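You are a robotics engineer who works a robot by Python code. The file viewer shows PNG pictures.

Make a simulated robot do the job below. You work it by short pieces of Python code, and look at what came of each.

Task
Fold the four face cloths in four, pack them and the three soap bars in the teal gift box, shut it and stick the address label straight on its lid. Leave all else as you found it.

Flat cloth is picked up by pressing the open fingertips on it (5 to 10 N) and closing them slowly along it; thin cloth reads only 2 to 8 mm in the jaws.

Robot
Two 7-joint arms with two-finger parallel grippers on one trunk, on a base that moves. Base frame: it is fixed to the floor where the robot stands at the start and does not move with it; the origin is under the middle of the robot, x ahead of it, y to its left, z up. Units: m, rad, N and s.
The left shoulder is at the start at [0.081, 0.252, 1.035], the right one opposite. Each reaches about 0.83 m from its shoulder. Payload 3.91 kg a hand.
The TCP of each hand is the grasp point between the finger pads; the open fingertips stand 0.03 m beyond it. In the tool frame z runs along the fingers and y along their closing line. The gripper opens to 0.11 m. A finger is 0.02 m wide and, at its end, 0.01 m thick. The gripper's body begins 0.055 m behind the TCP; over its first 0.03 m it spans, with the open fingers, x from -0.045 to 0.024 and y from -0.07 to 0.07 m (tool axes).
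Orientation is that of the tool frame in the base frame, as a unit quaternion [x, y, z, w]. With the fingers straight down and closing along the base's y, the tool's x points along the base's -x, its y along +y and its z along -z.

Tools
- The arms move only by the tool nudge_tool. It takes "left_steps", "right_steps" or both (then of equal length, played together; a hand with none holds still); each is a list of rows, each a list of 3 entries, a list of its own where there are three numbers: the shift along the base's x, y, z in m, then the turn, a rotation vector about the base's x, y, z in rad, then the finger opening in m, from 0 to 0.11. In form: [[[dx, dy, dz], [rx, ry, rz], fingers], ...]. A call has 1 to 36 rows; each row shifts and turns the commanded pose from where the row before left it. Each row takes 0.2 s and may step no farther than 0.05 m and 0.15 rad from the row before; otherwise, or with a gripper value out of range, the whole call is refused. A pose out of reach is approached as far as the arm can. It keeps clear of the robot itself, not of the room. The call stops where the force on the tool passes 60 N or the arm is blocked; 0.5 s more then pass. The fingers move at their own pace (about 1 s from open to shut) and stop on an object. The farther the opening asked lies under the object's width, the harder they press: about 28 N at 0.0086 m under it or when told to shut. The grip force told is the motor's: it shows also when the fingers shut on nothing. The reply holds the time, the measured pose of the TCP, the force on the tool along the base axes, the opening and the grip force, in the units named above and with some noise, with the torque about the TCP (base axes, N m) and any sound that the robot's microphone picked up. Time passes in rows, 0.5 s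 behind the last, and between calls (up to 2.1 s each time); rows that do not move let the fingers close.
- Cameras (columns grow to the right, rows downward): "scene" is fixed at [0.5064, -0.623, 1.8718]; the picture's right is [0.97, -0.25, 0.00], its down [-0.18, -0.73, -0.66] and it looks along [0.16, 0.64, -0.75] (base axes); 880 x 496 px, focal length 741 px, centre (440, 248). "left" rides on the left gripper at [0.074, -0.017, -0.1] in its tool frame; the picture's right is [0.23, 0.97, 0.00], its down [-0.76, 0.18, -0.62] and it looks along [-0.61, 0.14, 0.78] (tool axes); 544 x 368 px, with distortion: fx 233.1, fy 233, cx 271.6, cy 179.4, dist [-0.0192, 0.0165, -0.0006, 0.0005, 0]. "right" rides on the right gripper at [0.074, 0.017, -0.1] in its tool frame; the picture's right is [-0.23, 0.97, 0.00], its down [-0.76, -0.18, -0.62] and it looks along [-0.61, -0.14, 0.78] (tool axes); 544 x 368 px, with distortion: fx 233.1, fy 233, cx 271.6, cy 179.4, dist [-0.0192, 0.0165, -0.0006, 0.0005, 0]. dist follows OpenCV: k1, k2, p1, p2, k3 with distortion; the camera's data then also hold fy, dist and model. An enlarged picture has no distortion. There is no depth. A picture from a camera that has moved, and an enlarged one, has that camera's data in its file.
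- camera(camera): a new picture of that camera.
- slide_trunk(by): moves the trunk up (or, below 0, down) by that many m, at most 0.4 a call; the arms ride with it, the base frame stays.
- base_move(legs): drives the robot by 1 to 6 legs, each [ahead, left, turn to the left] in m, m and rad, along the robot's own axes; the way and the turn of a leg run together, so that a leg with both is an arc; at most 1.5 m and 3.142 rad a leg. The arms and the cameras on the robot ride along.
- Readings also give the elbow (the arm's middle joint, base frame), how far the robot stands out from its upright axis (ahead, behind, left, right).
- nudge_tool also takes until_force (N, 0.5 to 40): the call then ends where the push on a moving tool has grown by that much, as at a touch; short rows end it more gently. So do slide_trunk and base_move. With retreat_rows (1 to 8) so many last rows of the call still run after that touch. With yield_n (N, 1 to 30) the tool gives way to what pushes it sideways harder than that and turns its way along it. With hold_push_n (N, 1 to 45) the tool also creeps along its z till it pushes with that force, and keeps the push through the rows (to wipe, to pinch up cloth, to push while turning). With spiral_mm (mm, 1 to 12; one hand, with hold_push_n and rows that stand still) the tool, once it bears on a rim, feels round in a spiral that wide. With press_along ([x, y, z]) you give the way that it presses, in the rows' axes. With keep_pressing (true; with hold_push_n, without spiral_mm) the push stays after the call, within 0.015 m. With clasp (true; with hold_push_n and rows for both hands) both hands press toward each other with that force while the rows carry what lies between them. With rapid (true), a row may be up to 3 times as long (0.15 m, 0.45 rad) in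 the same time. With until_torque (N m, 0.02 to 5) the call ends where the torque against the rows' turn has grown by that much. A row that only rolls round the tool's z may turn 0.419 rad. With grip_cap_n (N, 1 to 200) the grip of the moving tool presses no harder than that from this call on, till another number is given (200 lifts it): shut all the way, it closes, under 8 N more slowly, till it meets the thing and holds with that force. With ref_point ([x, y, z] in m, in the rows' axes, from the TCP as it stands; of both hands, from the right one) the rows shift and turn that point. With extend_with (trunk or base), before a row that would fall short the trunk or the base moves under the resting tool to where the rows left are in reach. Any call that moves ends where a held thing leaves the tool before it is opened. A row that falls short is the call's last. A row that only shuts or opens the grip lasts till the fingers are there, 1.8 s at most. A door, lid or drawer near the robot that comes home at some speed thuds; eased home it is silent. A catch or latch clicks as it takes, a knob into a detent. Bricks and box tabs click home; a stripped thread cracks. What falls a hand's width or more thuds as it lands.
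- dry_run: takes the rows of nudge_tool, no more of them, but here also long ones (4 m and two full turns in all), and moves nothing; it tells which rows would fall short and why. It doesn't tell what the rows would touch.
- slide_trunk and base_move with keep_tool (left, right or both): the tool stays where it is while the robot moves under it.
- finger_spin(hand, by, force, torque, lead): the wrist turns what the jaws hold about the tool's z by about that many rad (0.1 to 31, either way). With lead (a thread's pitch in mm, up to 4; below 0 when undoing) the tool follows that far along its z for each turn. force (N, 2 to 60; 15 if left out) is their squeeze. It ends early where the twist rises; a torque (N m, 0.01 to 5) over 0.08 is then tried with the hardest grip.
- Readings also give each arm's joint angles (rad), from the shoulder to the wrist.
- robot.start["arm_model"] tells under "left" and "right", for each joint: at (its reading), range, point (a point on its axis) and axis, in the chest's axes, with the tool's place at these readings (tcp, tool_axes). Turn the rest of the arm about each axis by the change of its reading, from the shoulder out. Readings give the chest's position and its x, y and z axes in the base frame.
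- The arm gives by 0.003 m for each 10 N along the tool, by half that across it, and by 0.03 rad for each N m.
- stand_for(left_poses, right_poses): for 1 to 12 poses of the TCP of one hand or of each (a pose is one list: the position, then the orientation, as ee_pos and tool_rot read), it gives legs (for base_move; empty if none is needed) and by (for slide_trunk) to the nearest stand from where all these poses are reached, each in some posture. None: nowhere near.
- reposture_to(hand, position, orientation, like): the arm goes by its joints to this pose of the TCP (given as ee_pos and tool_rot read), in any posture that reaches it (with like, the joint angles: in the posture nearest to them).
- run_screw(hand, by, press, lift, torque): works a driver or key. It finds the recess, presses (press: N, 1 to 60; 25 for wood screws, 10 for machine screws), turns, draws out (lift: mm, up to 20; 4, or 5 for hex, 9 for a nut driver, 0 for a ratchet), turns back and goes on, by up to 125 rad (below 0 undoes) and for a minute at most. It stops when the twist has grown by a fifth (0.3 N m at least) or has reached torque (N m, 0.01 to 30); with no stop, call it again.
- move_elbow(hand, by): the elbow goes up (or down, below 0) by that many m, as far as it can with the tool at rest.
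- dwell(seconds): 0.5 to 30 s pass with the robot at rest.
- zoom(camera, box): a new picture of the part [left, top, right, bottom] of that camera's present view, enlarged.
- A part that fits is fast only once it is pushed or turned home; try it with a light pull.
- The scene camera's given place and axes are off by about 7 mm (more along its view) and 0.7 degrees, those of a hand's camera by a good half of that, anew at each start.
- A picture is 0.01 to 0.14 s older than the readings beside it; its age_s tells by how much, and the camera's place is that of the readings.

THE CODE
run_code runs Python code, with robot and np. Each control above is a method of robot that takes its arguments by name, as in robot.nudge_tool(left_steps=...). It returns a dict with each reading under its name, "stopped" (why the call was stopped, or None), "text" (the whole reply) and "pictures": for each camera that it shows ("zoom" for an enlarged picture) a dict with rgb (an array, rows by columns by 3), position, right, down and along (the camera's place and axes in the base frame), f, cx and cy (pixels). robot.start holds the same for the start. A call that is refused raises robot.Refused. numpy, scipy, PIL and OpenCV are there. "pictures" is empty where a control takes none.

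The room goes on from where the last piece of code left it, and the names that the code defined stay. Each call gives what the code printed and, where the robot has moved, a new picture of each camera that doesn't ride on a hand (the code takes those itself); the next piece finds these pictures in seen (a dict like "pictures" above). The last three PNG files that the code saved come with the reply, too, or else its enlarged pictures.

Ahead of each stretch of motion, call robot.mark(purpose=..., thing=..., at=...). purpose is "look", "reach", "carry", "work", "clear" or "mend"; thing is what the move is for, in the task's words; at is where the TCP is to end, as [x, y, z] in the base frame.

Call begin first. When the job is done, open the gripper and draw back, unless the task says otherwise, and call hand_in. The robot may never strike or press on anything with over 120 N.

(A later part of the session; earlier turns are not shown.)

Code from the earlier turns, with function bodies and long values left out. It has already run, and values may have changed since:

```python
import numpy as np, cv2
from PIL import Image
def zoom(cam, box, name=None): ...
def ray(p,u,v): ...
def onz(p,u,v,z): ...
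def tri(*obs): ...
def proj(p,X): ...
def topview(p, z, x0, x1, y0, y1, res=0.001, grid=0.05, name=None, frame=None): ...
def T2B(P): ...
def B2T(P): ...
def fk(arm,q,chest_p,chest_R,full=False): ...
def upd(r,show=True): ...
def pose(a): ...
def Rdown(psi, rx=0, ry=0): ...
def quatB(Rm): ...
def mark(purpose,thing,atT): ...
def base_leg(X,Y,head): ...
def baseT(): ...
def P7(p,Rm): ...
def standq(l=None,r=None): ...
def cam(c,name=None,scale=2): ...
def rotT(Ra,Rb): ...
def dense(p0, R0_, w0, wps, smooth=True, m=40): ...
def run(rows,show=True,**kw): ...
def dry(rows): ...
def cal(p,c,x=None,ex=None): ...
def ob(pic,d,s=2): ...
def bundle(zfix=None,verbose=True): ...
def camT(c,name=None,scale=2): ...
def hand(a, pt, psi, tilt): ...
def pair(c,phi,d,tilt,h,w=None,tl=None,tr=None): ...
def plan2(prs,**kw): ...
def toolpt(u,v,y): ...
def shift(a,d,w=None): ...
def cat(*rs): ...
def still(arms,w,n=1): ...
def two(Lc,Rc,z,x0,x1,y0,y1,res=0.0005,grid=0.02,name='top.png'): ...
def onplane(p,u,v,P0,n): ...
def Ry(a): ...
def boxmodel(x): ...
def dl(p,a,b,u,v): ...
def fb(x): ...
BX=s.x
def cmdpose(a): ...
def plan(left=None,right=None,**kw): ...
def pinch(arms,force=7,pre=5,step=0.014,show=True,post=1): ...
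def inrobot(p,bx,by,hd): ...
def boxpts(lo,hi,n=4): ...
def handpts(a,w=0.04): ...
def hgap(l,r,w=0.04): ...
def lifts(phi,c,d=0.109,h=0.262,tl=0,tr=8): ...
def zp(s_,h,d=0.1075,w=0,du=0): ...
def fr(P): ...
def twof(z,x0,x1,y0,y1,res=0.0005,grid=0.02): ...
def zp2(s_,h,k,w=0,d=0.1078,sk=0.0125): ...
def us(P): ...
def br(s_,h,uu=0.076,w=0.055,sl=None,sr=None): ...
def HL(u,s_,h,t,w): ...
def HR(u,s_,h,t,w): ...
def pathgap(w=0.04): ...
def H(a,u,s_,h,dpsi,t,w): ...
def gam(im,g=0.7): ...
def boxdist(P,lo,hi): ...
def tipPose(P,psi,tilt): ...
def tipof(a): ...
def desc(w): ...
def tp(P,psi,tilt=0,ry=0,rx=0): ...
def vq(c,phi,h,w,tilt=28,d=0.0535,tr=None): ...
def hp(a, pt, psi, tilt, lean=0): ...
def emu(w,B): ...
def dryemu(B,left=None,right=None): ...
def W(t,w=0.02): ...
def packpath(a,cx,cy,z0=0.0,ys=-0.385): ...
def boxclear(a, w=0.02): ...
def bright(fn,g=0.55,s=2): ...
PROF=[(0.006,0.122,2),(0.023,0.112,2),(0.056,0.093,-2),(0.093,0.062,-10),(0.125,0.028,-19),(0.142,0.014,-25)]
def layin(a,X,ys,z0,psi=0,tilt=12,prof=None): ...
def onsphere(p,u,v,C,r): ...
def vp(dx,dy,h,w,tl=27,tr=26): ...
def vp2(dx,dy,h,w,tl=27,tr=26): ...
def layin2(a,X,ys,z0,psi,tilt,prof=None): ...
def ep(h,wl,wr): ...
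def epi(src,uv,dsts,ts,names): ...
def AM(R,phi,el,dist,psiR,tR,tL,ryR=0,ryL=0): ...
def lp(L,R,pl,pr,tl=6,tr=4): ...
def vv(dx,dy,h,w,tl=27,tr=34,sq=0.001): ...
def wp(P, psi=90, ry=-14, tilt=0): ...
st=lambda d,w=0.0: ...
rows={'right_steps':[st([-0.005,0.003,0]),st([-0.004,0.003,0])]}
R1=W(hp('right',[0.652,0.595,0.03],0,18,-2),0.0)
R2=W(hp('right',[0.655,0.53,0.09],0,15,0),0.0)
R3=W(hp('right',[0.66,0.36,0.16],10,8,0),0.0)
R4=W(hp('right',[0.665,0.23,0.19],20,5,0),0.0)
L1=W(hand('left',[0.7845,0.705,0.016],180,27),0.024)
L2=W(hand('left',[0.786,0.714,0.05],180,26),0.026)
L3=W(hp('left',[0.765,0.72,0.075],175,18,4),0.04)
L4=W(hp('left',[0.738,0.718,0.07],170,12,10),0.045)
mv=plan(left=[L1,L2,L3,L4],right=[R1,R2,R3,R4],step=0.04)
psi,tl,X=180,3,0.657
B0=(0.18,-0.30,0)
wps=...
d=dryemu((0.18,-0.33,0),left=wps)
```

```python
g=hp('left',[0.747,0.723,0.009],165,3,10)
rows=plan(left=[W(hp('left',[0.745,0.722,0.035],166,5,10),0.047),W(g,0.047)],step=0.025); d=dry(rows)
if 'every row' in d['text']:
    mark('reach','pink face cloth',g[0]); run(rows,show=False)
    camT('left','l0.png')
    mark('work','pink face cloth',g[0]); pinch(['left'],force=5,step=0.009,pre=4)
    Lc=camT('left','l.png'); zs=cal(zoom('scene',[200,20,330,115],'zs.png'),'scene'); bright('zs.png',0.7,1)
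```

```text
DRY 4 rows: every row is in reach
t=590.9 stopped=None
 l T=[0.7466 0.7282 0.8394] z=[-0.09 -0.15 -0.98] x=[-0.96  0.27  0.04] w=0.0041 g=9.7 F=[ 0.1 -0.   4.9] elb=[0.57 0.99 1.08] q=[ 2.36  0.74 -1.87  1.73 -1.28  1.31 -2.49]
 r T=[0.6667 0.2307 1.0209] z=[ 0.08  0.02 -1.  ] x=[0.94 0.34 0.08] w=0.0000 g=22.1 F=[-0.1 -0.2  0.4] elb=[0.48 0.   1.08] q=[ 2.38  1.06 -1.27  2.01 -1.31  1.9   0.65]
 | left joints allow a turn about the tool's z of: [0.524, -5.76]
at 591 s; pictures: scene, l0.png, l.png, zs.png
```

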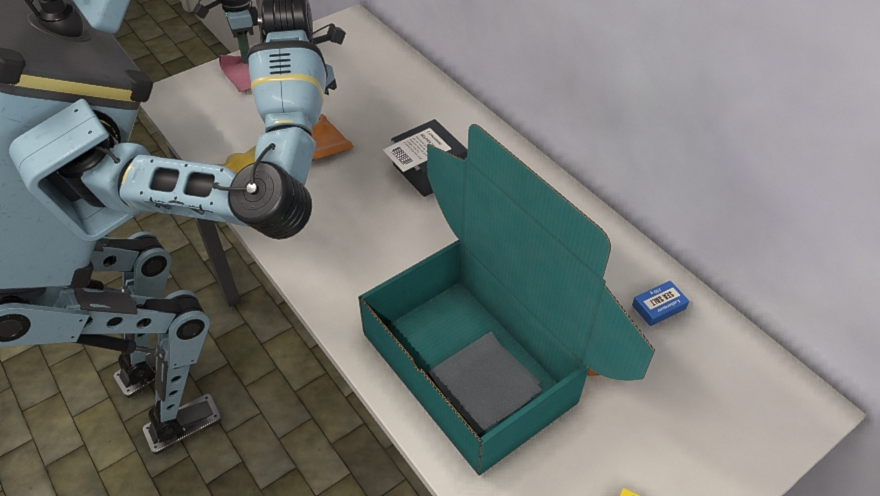

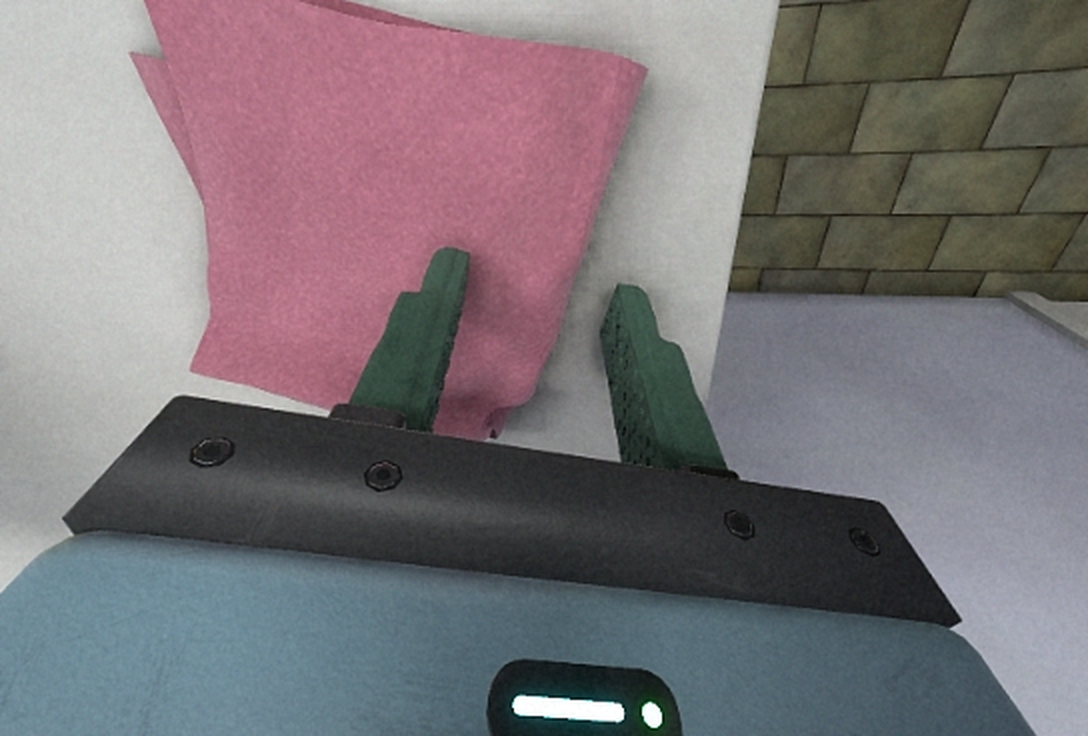

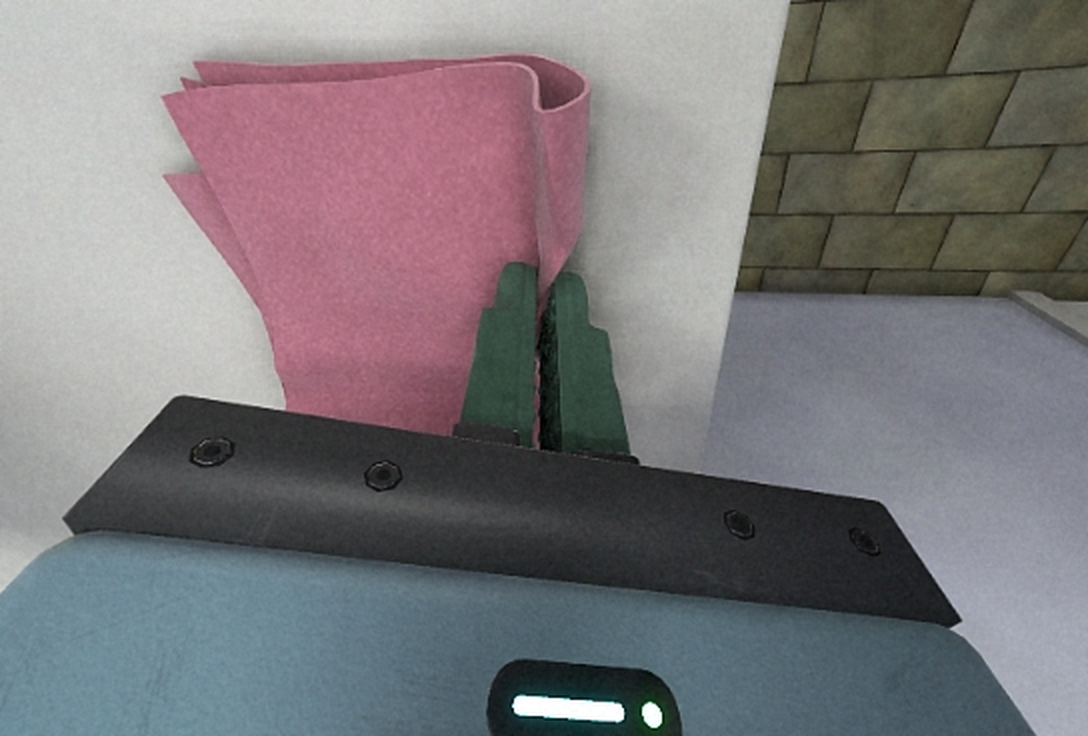

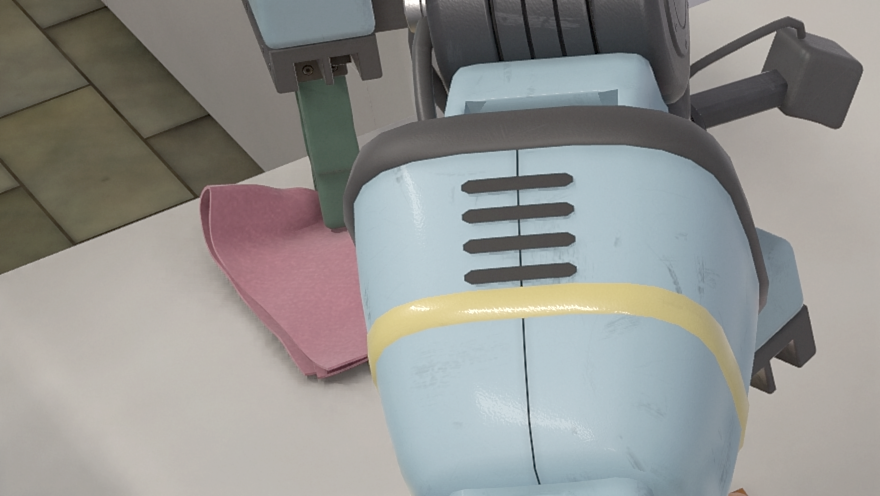

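```python
wps=[W(hp('left',[0.743,0.712,0.04],165,3,8),0),W(hp('left',[0.73,0.675,0.11],168,3,2),0),W(hp('left',[0.715,0.65,0.165],173,3,0),0)]
rows=plan(left=wps,step=0.025); d=dry(rows)
if 'every row' in d['text']:
    mark('carry','pink face cloth',[0.657,-0.246,0.86]); run(rows)
    Lc=camT('left','l.png'); zs=cal(zoom('scene',[180,0,330,115],'zs.png'),'scene'); bright('zs.png',0.7,1)
```

```text
DRY 9 rows: every row is in reach
t=593.1 stopped=None
 l T=[0.7127 0.6502 1.0012] z=[-0.05  0.   -1.  ] x=[-0.99  0.11  0.05] w=0.0038 g=8.0 F=[0.5 0.1 0. ] elb=[0.57 0.92 1.18] q=[ 2.66  0.51 -1.77  1.7  -1.09  1.6  -2.1 ]
 r T=[0.6667 0.2307 1.0208] z=[ 0.08  0.02 -1.  ] x=[0.94 0.34 0.08] w=0.0000 g=21.7 F=[-0.  -0.1  0.4] elb=[0.48 0.   1.08] q=[ 2.38  1.06 -1.27  2.01 -1.31  1.9   0.65]
 | left joints allow a turn about the tool's z of: [0.873, -5.236]
at 594 s; pictures: scene, l.png, zs.png
```

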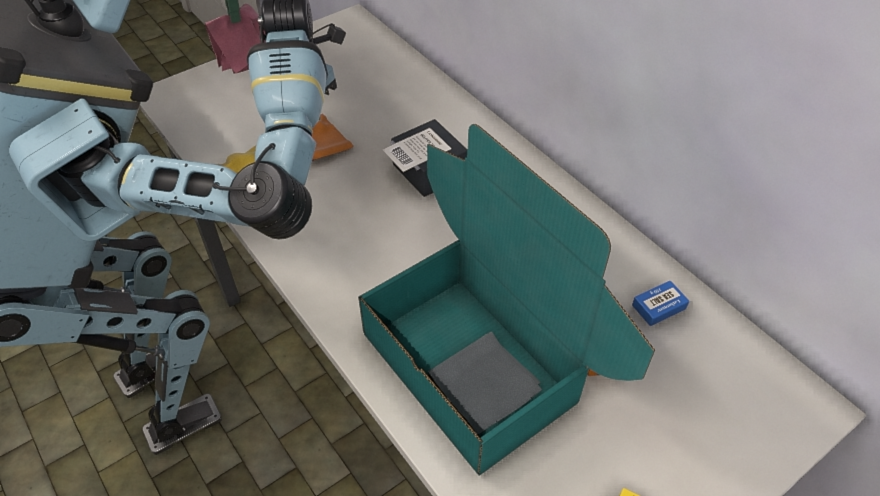

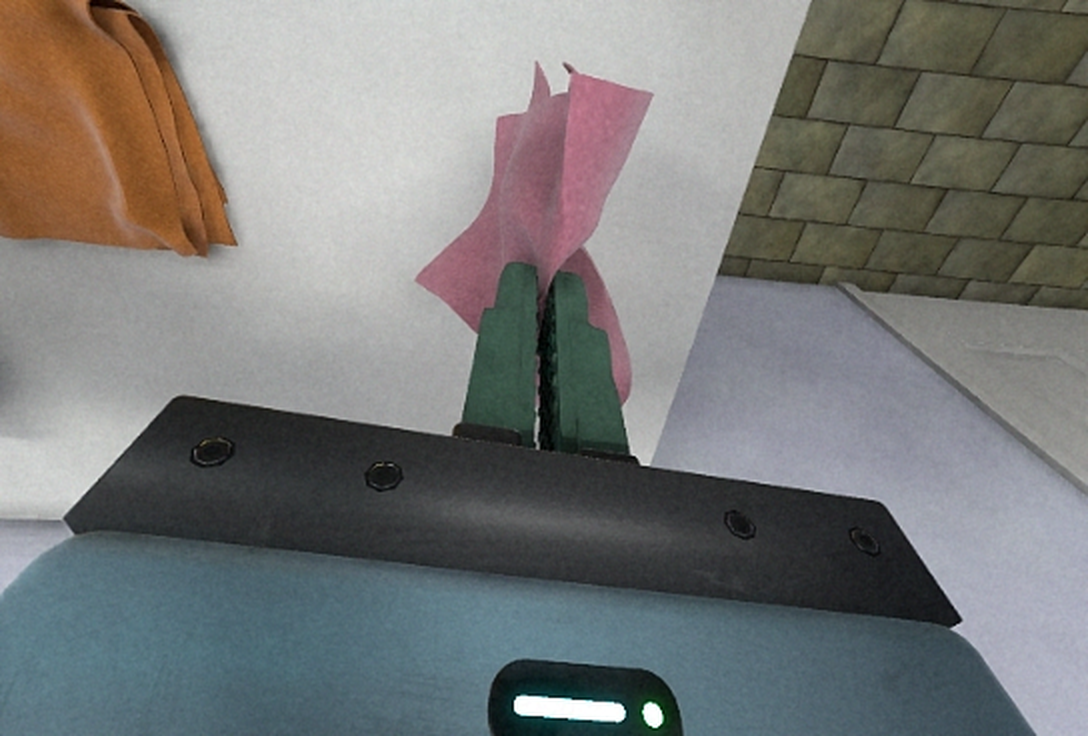

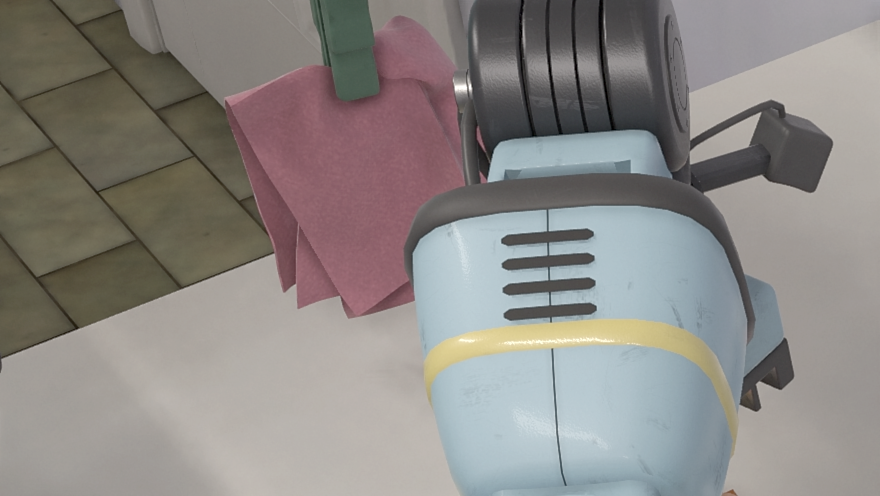

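```python
rows=plan(left=[W(hp('left',[0.685,0.56,0.265],180,3,0),0)],right=[W(hp('right',[0.635,0.215,0.19],20,5,0),0.0)],step=0.035); d=dry(rows); print(pathgap(0.0))
if 'every row' in d['text']:
    run(rows,show=False)
    r=robot.base_move(legs=[base_leg(0.18,-0.30,0)]); upd(r); print(baseT())
    Lc=camT('left','l.png'); Rc=camT('right','r.png')
```

```text
DRY 5 rows: every row is in reach
[0.28  0.269 0.251 0.233 0.215 0.207]
t=603.7 stopped=None
 l T=[ 0.6388 -0.267   1.1013] z=[-0.05 -0.   -1.  ] x=[-1.    0.    0.05] w=0.0038 g=8.0 F=[0.3 0.1 0. ] elb=[0.52 0.01 1.23] q=[ 2.8   0.25 -1.66  1.46 -0.91  1.73 -1.91]
 r T=[ 0.5927 -0.6121  1.0214] z=[ 0.09  0.03 -1.  ] x=[0.93 0.35 0.09] w=0.0000 g=22.0 F=[-0.3 -0.2  0.5] elb=[ 0.41 -0.84  1.08] q=[ 2.38  1.16 -1.24  2.1  -1.26  1.9   0.65]
(array([ 0.1743, -0.2952]), np.float64(-0.08893372809904937))
at 604 s; pictures: scene, l.png, r.png
```

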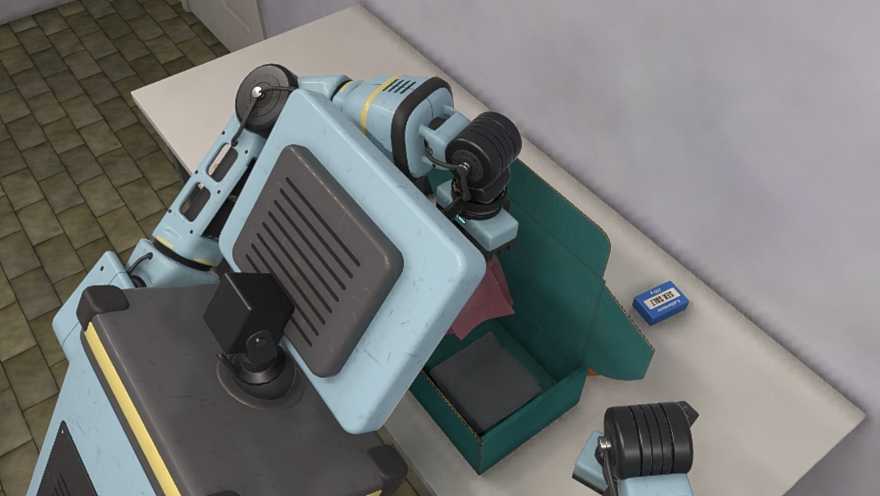

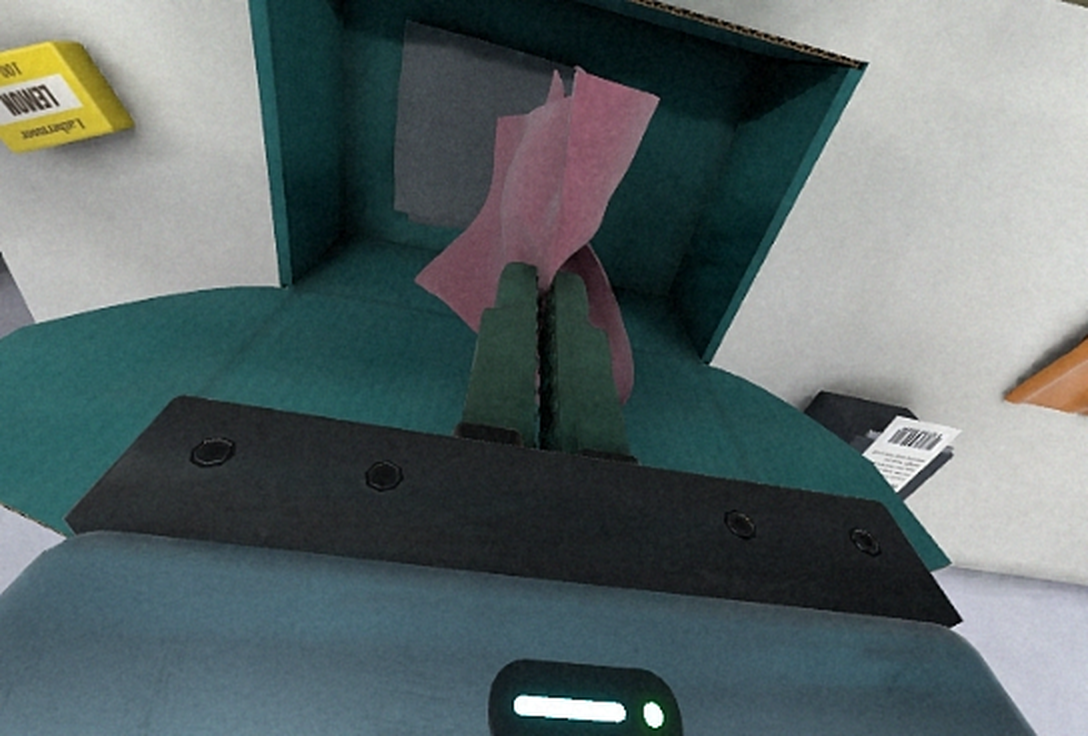

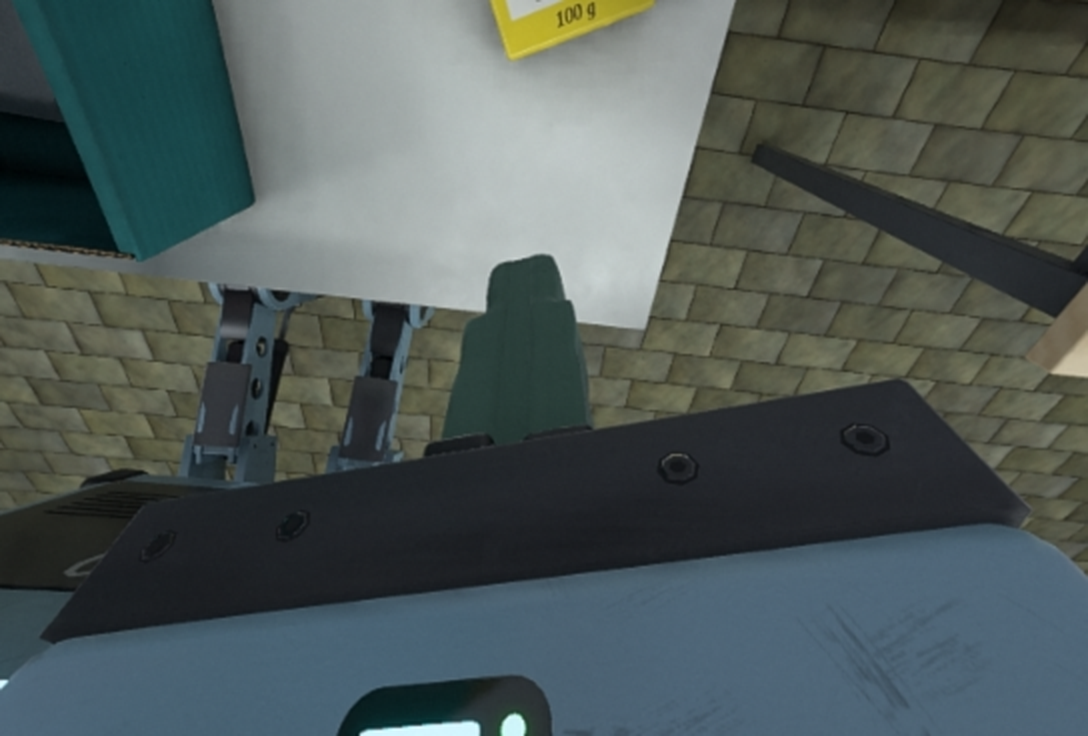

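```python
zs=cal(zoom('scene',[420,230,600,430],'zs.png'),'scene'); bright('zs.png',0.55,2)
print(tipof('left'))
for nm,uv,z in (('rim FL',(866,64),0.908),('hinge L out',(712,364),0.908),('hinge R out',(281,287),0.908),('hinge R in',(291,285),0.908),('grey near R',(408,20),0.806),('grey far R',(395,208),0.806),('grey near L',(572,68),0.812)):
    print(nm,onz(Lc,uv[0]/2,uv[1]/2,z))
```

```text
[ 0.6372 -0.2671  1.0713]
rim FL [ 0.5426 -0.1038  0.908 ]
hinge L out [ 0.747  -0.0991  0.908 ]
hinge R out [ 0.7516 -0.4227  0.908 ]
hinge R in [ 0.7485 -0.4158  0.908 ]
grey near R [ 0.5826 -0.3689  0.806 ]
grey far R [ 0.7158 -0.3709  0.806 ]
grey near L [ 0.5839 -0.2515  0.812 ]
at 605 s; pictures: zs.png
```

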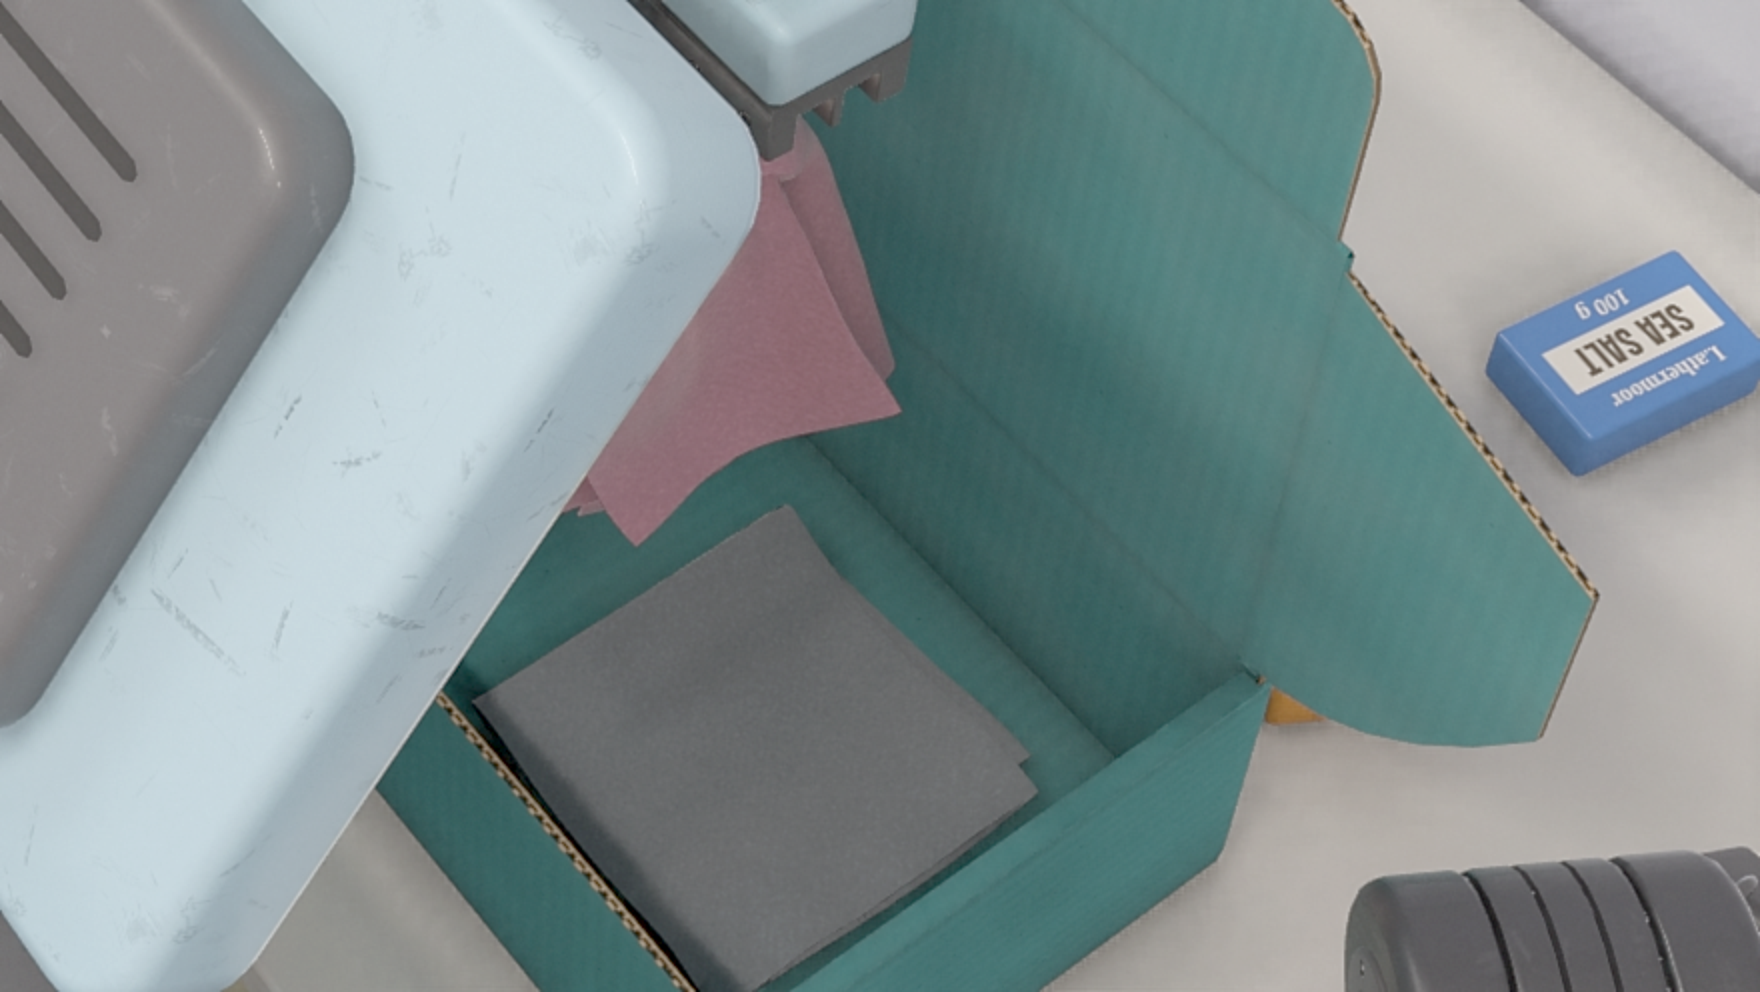

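```python
G=tipof('left')
for nm,a,b in (('N',(900,411),(415,280)),('D',(637,546),(497,117)),('A',(578,515),(557,68))):
    P,e=tri((zs,a[0]/2,a[1]/2),(Lc,b[0]/2,b[1]/2)); print(nm,P-G,e)
```

```text
N [ 0.0476 -0.0509 -0.0803] [0.0026, 0.0026]
D [-0.0299 -0.0259 -0.1107] [0.0022, 0.0022]
A [-0.0496 -0.0093 -0.0958] [0.0103, 0.0103]
at 605 s; pictures: none, as the robot has not moved
```

```python
X=0.652
wps=[W(hp('left',[0.65,-0.33,0.22],180,3,0),0),W(hp('left',[X,-0.36,0.165],180,3,0),0),W(hp('left',[X,-0.367,0.137],180,3,0),0)]
rows=plan(left=wps,step=0.03); d=dry(rows); print(boxclear('left',0.005))
lay=layin2('left',X,-0.386,0.008,180,3,PROF[1:])
d2=dry(plan(left=wps+lay,step=0.03)); print(boxclear('left',0.005))
if 'every row' in d['text'] and 'every row' in d2['text']:
    mark('carry','pink face cloth',lay[-1][0]); run(rows,show=False)
    camT('left','l0.png')
    rows=plan(left=lay,step=0.022); run(rows)
    Lc=camT('left','l.png'); bright('l.png',0.6,1); bright('l0.png',0.6,1)
```

```text
DRY 7 rows: every row is in reach
{'front': np.float64(0.092), 'left': np.float64(0.214), 'right': np.float64(0.044), 'lid': np.float64(0.043), 'wl': np.float64(0.148), 'wr': np.float64(0.05)}
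DRY 13 rows: every row is in reach
{'front': np.float64(0.036), 'left': np.float64(0.016), 'right': np.float64(0.037), 'lid': np.float64(0.041), 'wl': np.float64(0.039), 'wr': np.float64(0.049)}
t=610.2 stopped=None
 l T=[ 0.6506 -0.2305  0.8566] z=[-0.05 -0.42 -0.91] x=[-1.    0.02  0.04] w=0.0038 g=8.4 F=[ 0.7 -0.8  0.2] elb=[0.54 0.13 1.09] q=[ 2.36  0.63 -1.84  1.92 -1.26  0.98 -1.97]
 r T=[ 0.5932 -0.6122  1.0212] z=[ 0.09  0.03 -1.  ] x=[0.93 0.35 0.09] w=0.0000 g=21.6 F=[-0.6  0.   0.5] elb=[ 0.41 -0.84  1.08] q=[ 2.38  1.16 -1.24  2.1  -1.26  1.9   0.65]
 | left joints allow a turn about the tool's z of: [1.047, -5.585]
at 610 s; pictures: scene, l.png, l0.png
```

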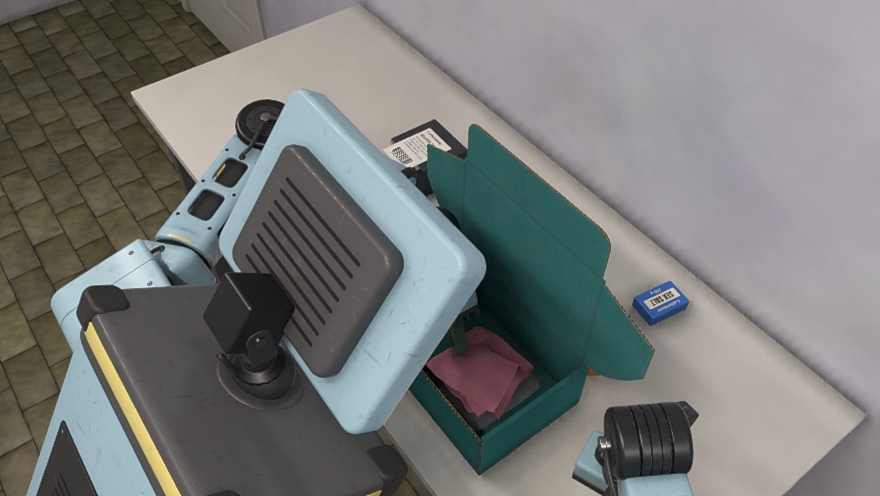

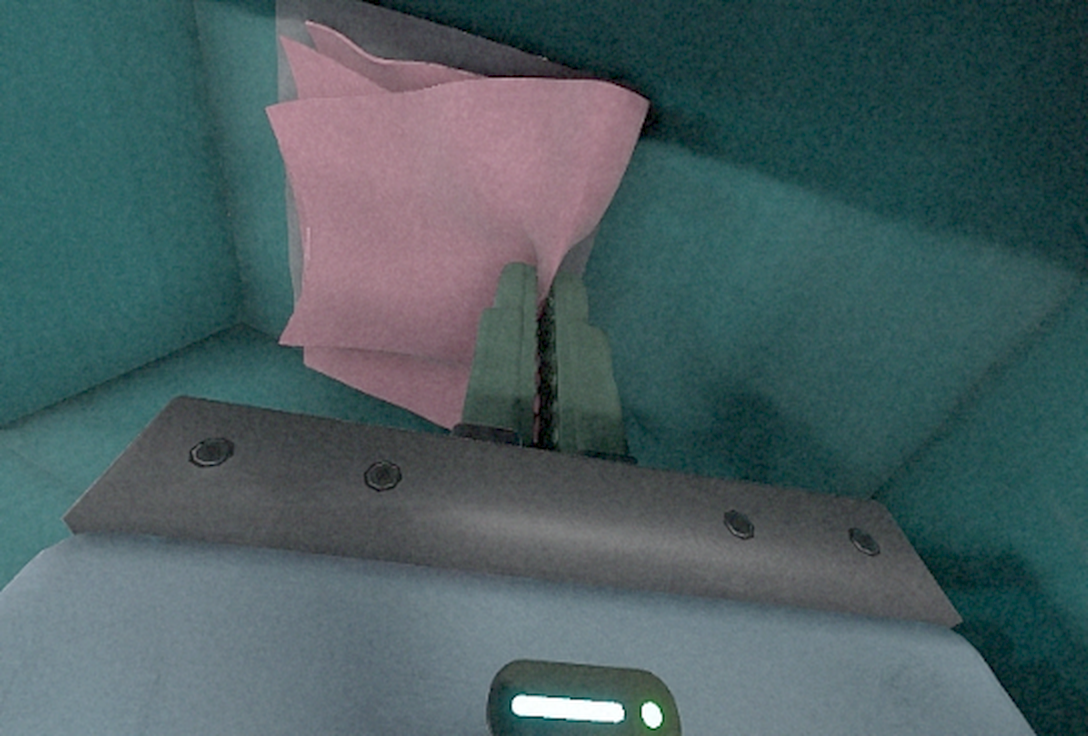

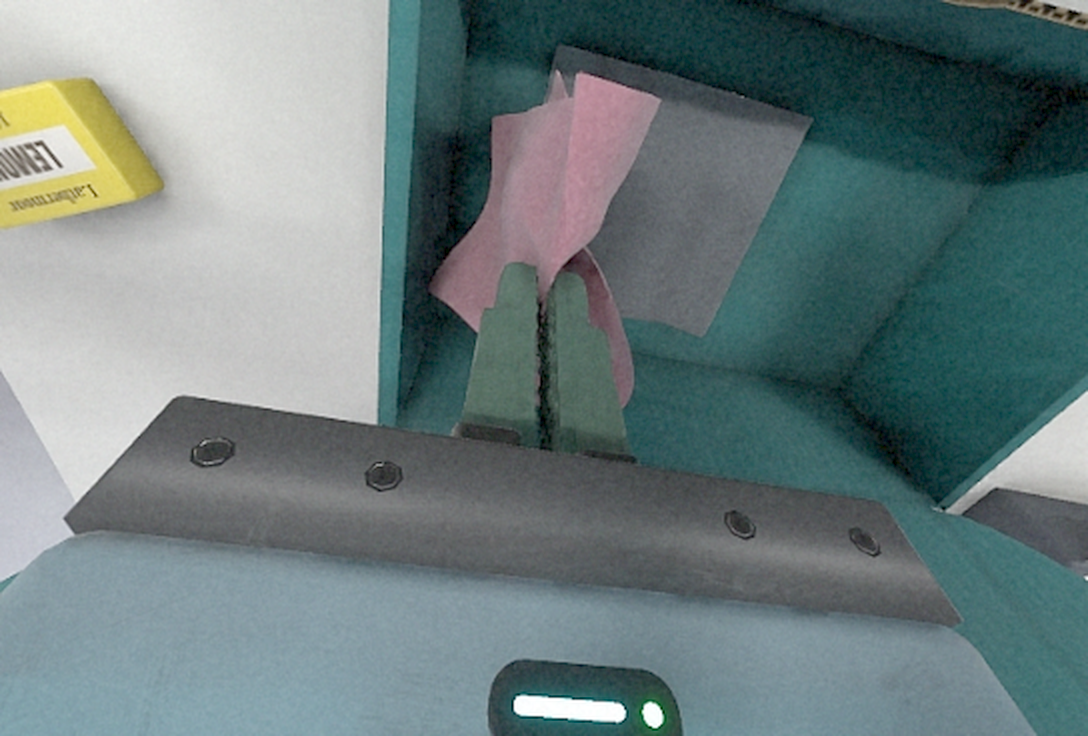

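```python
def avgzoom(cam,box,name,n=6,g=0.55,s=2):
    ims=[zoom(cam,box) for i in range(n)]; m=np.mean([p['rgb'].astype(float) for p in ims],0)
    m=np.clip((m/255.)**g*255,0,255).astype(np.uint8); Image.fromarray(m).resize((m.shape[1]*s,m.shape[0]*s),Image.LANCZOS).save(name)
    q=cal(ims[-1],cam); q['rgb']=m; return q
zl=avgzoom('left',[100,0,340,200],'zl.png',g=0.45)
zs=avgzoom('scene',[415,310,555,430],'zs.png',g=0.5)
for nm,uv,z in (('D',(268,106),0.818),('A',(281,37),0.813),('C',(307,22),0.815),('N',(281,344),0.825),('M',(305,363),0.815),('sliver',(307,230),0.815)):
    print(nm,onz(Lc,uv[0]/2,uv[1]/2,z))
```

```text
D [ 0.6259 -0.3646  0.818 ]
A [ 0.6034 -0.3611  0.813 ]
C [ 0.5963 -0.3469  0.815 ]
N [ 0.7291 -0.3628  0.825 ]
M [ 0.7448 -0.3596  0.815 ]
sliver [ 0.6702 -0.3526  0.815 ]
at 611 s; pictures: zl.png, zs.png
```

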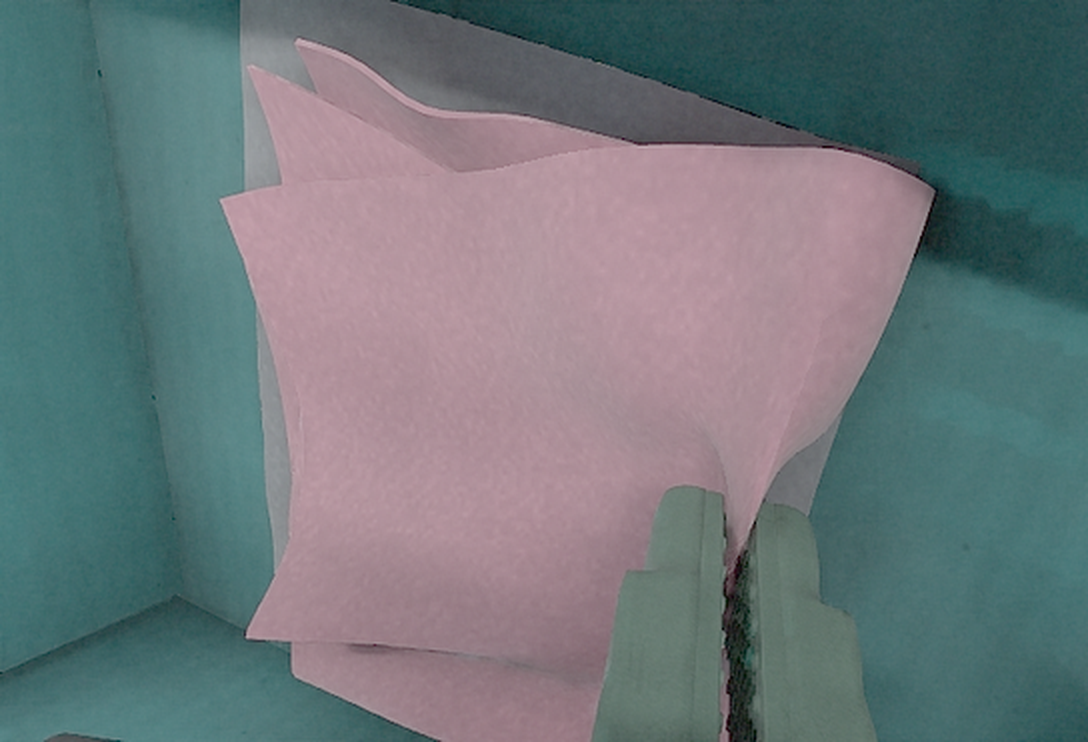

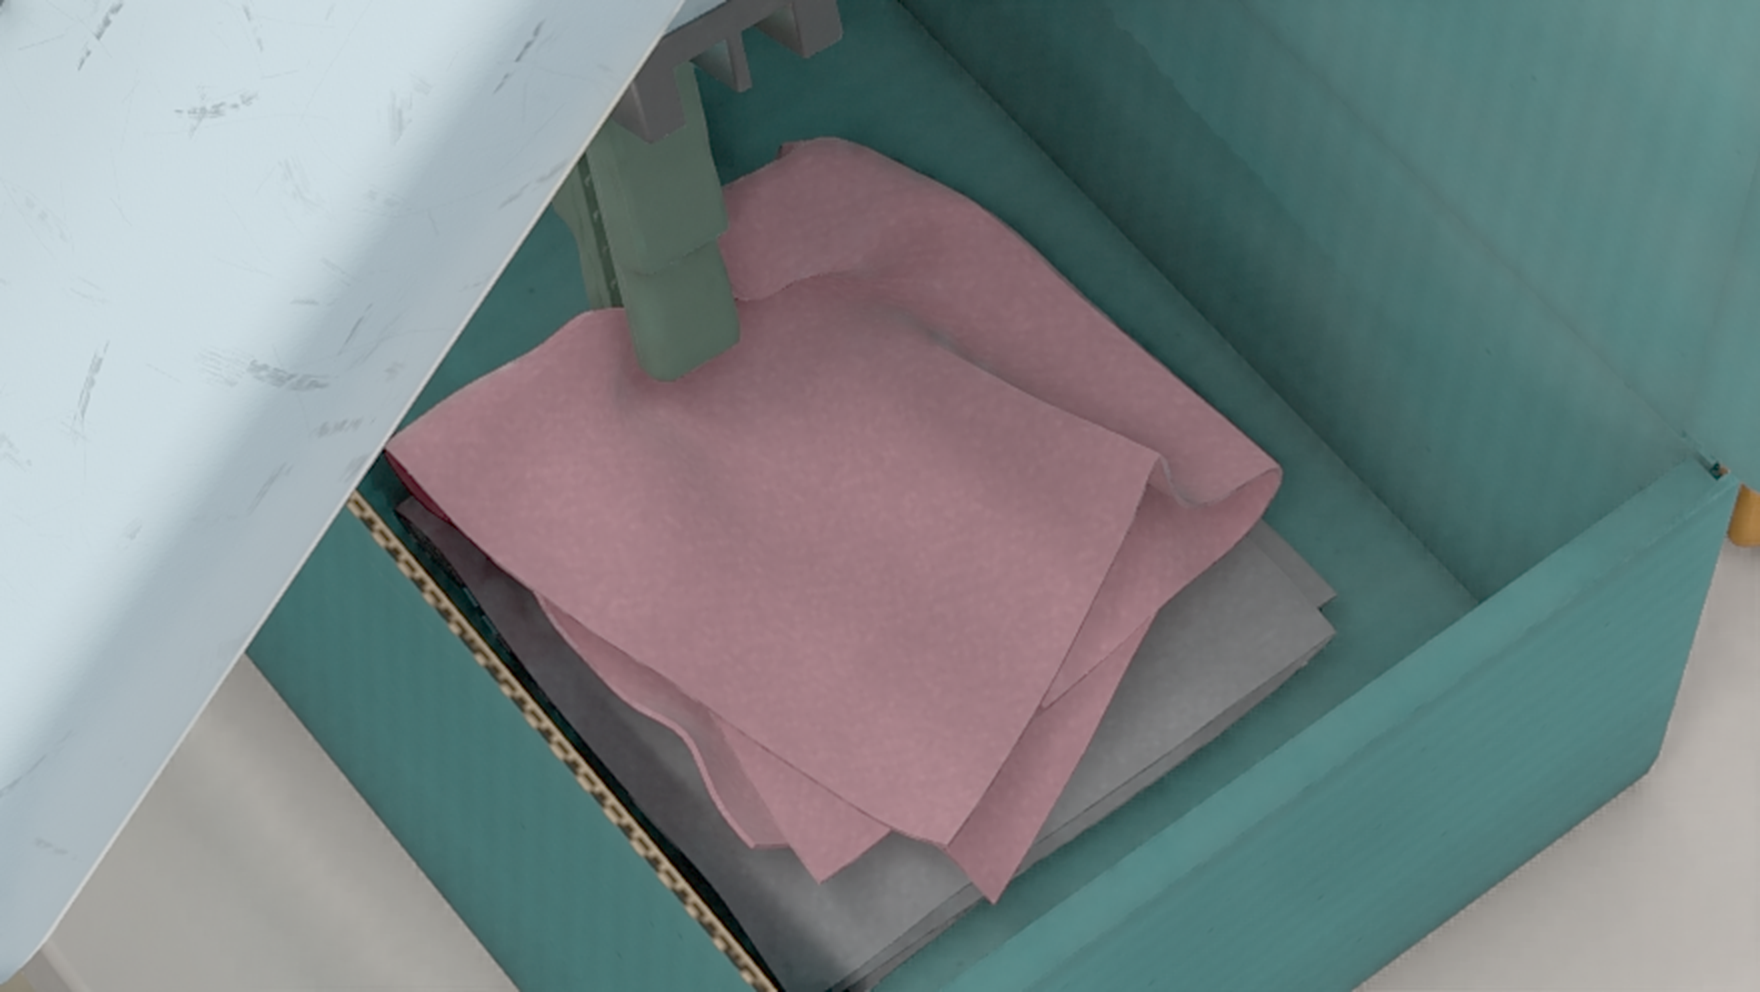

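```python
for nm,a,b in (('D?',(945,845),(220,200)),('B?',(995,903),(220,200)),('B2?',(995,903),(243,258)),('A',(820,882),(249,66)),('C',(750,847),(297,40)),('ridge',(1160,457),(246,637)),('N',(1278,470),(293,672)),('near end',(386,448),(935,190))):
    P,e=tri((zs,a[0]/2,a[1]/2),(zl,b[0]/2,b[1]/2)); print(nm,P,e)
print(onz(zs,995/2,903/2,0.811),onz(zs,945/2,845/2,0.82),onz(zs,820/2,882/2,0.812),onz(zs,750/2,847/2,0.812))
```

```text
D? [ 0.6253 -0.3599  0.8231] [0.0003, 0.0003]
B? [ 0.6287 -0.3714  0.8136] [0.0005, 0.0005]
B2? [ 0.6352 -0.3692  0.8096] [0.0042, 0.0042]
A [ 0.6018 -0.3514  0.8217] [0.0004, 0.0004]
C [ 0.5953 -0.3384  0.8233] [0.0002, 0.0002]
ridge [ 0.6999 -0.3309  0.8514] [0.0007, 0.0007]
N [ 0.7246 -0.3394  0.8331] [0.0011, 0.0011]
near end [ 0.5893 -0.2272  0.8256] [0.0006, 0.0006]
[ 0.6302 -0.3704  0.811 ] [ 0.6268 -0.3587  0.82  ] [ 0.6057 -0.3476  0.812 ] [ 0.5994 -0.3339  0.812 ]
at 611 s; pictures: none, as the robot has not moved
```

```python
wps=[W(hp('left',[X,-0.236,0.034],180,3,24),0.022),W(hp('left',[X,-0.228,0.075],180,3,16),0.024),W(hp('left',[0.648,-0.235,0.13],180,3,4),0.024)]
mv=plan(left=wps,step=0.03); print(boxclear('left',0.024))
for r in mv['left_steps']: r[2]=max(r[2],0.02)
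rows=cat(still(['left'],0.02,1),mv); d=dry(rows)
if 'every row' in d['text']:
    mark('clear','pink face cloth',wps[-1][0]); run(rows)
    zl=avgzoom('left',[110,0,350,200],'zl.png',g=0.45)
    zs=avgzoom('scene',[415,310,555,430],'zs.png',g=0.5)
```

```text
{'front': np.float64(0.036), 'left': np.float64(0.015), 'right': np.float64(0.142), 'lid': np.float64(0.041), 'wl': np.float64(0.039), 'wr': np.float64(0.134)}
DRY 6 rows: every row is in reach
t=612.7 stopped=None
 l T=[ 0.6467 -0.2336  0.9667] z=[-0.05 -0.07 -1.  ] x=[-1.    0.    0.05] w=0.0238 g=0.1 F=[ 0.6  0.2 -0.1] elb=[0.54 0.07 1.17] q=[ 2.63  0.43 -1.8   1.78 -1.09  1.42 -1.87]
 r T=[ 0.5932 -0.6118  1.0212] z=[ 0.09  0.03 -1.  ] x=[0.93 0.35 0.09] w=0.0000 g=21.9 F=[-0.4 -0.   0.5] elb=[ 0.41 -0.84  1.08] q=[ 2.38  1.16 -1.24  2.1  -1.27  1.9   0.65]
 | left joints allow a turn about the tool's z of: [1.222, -5.061]
at 613 s; pictures: scene, zl.png, zs.png
```

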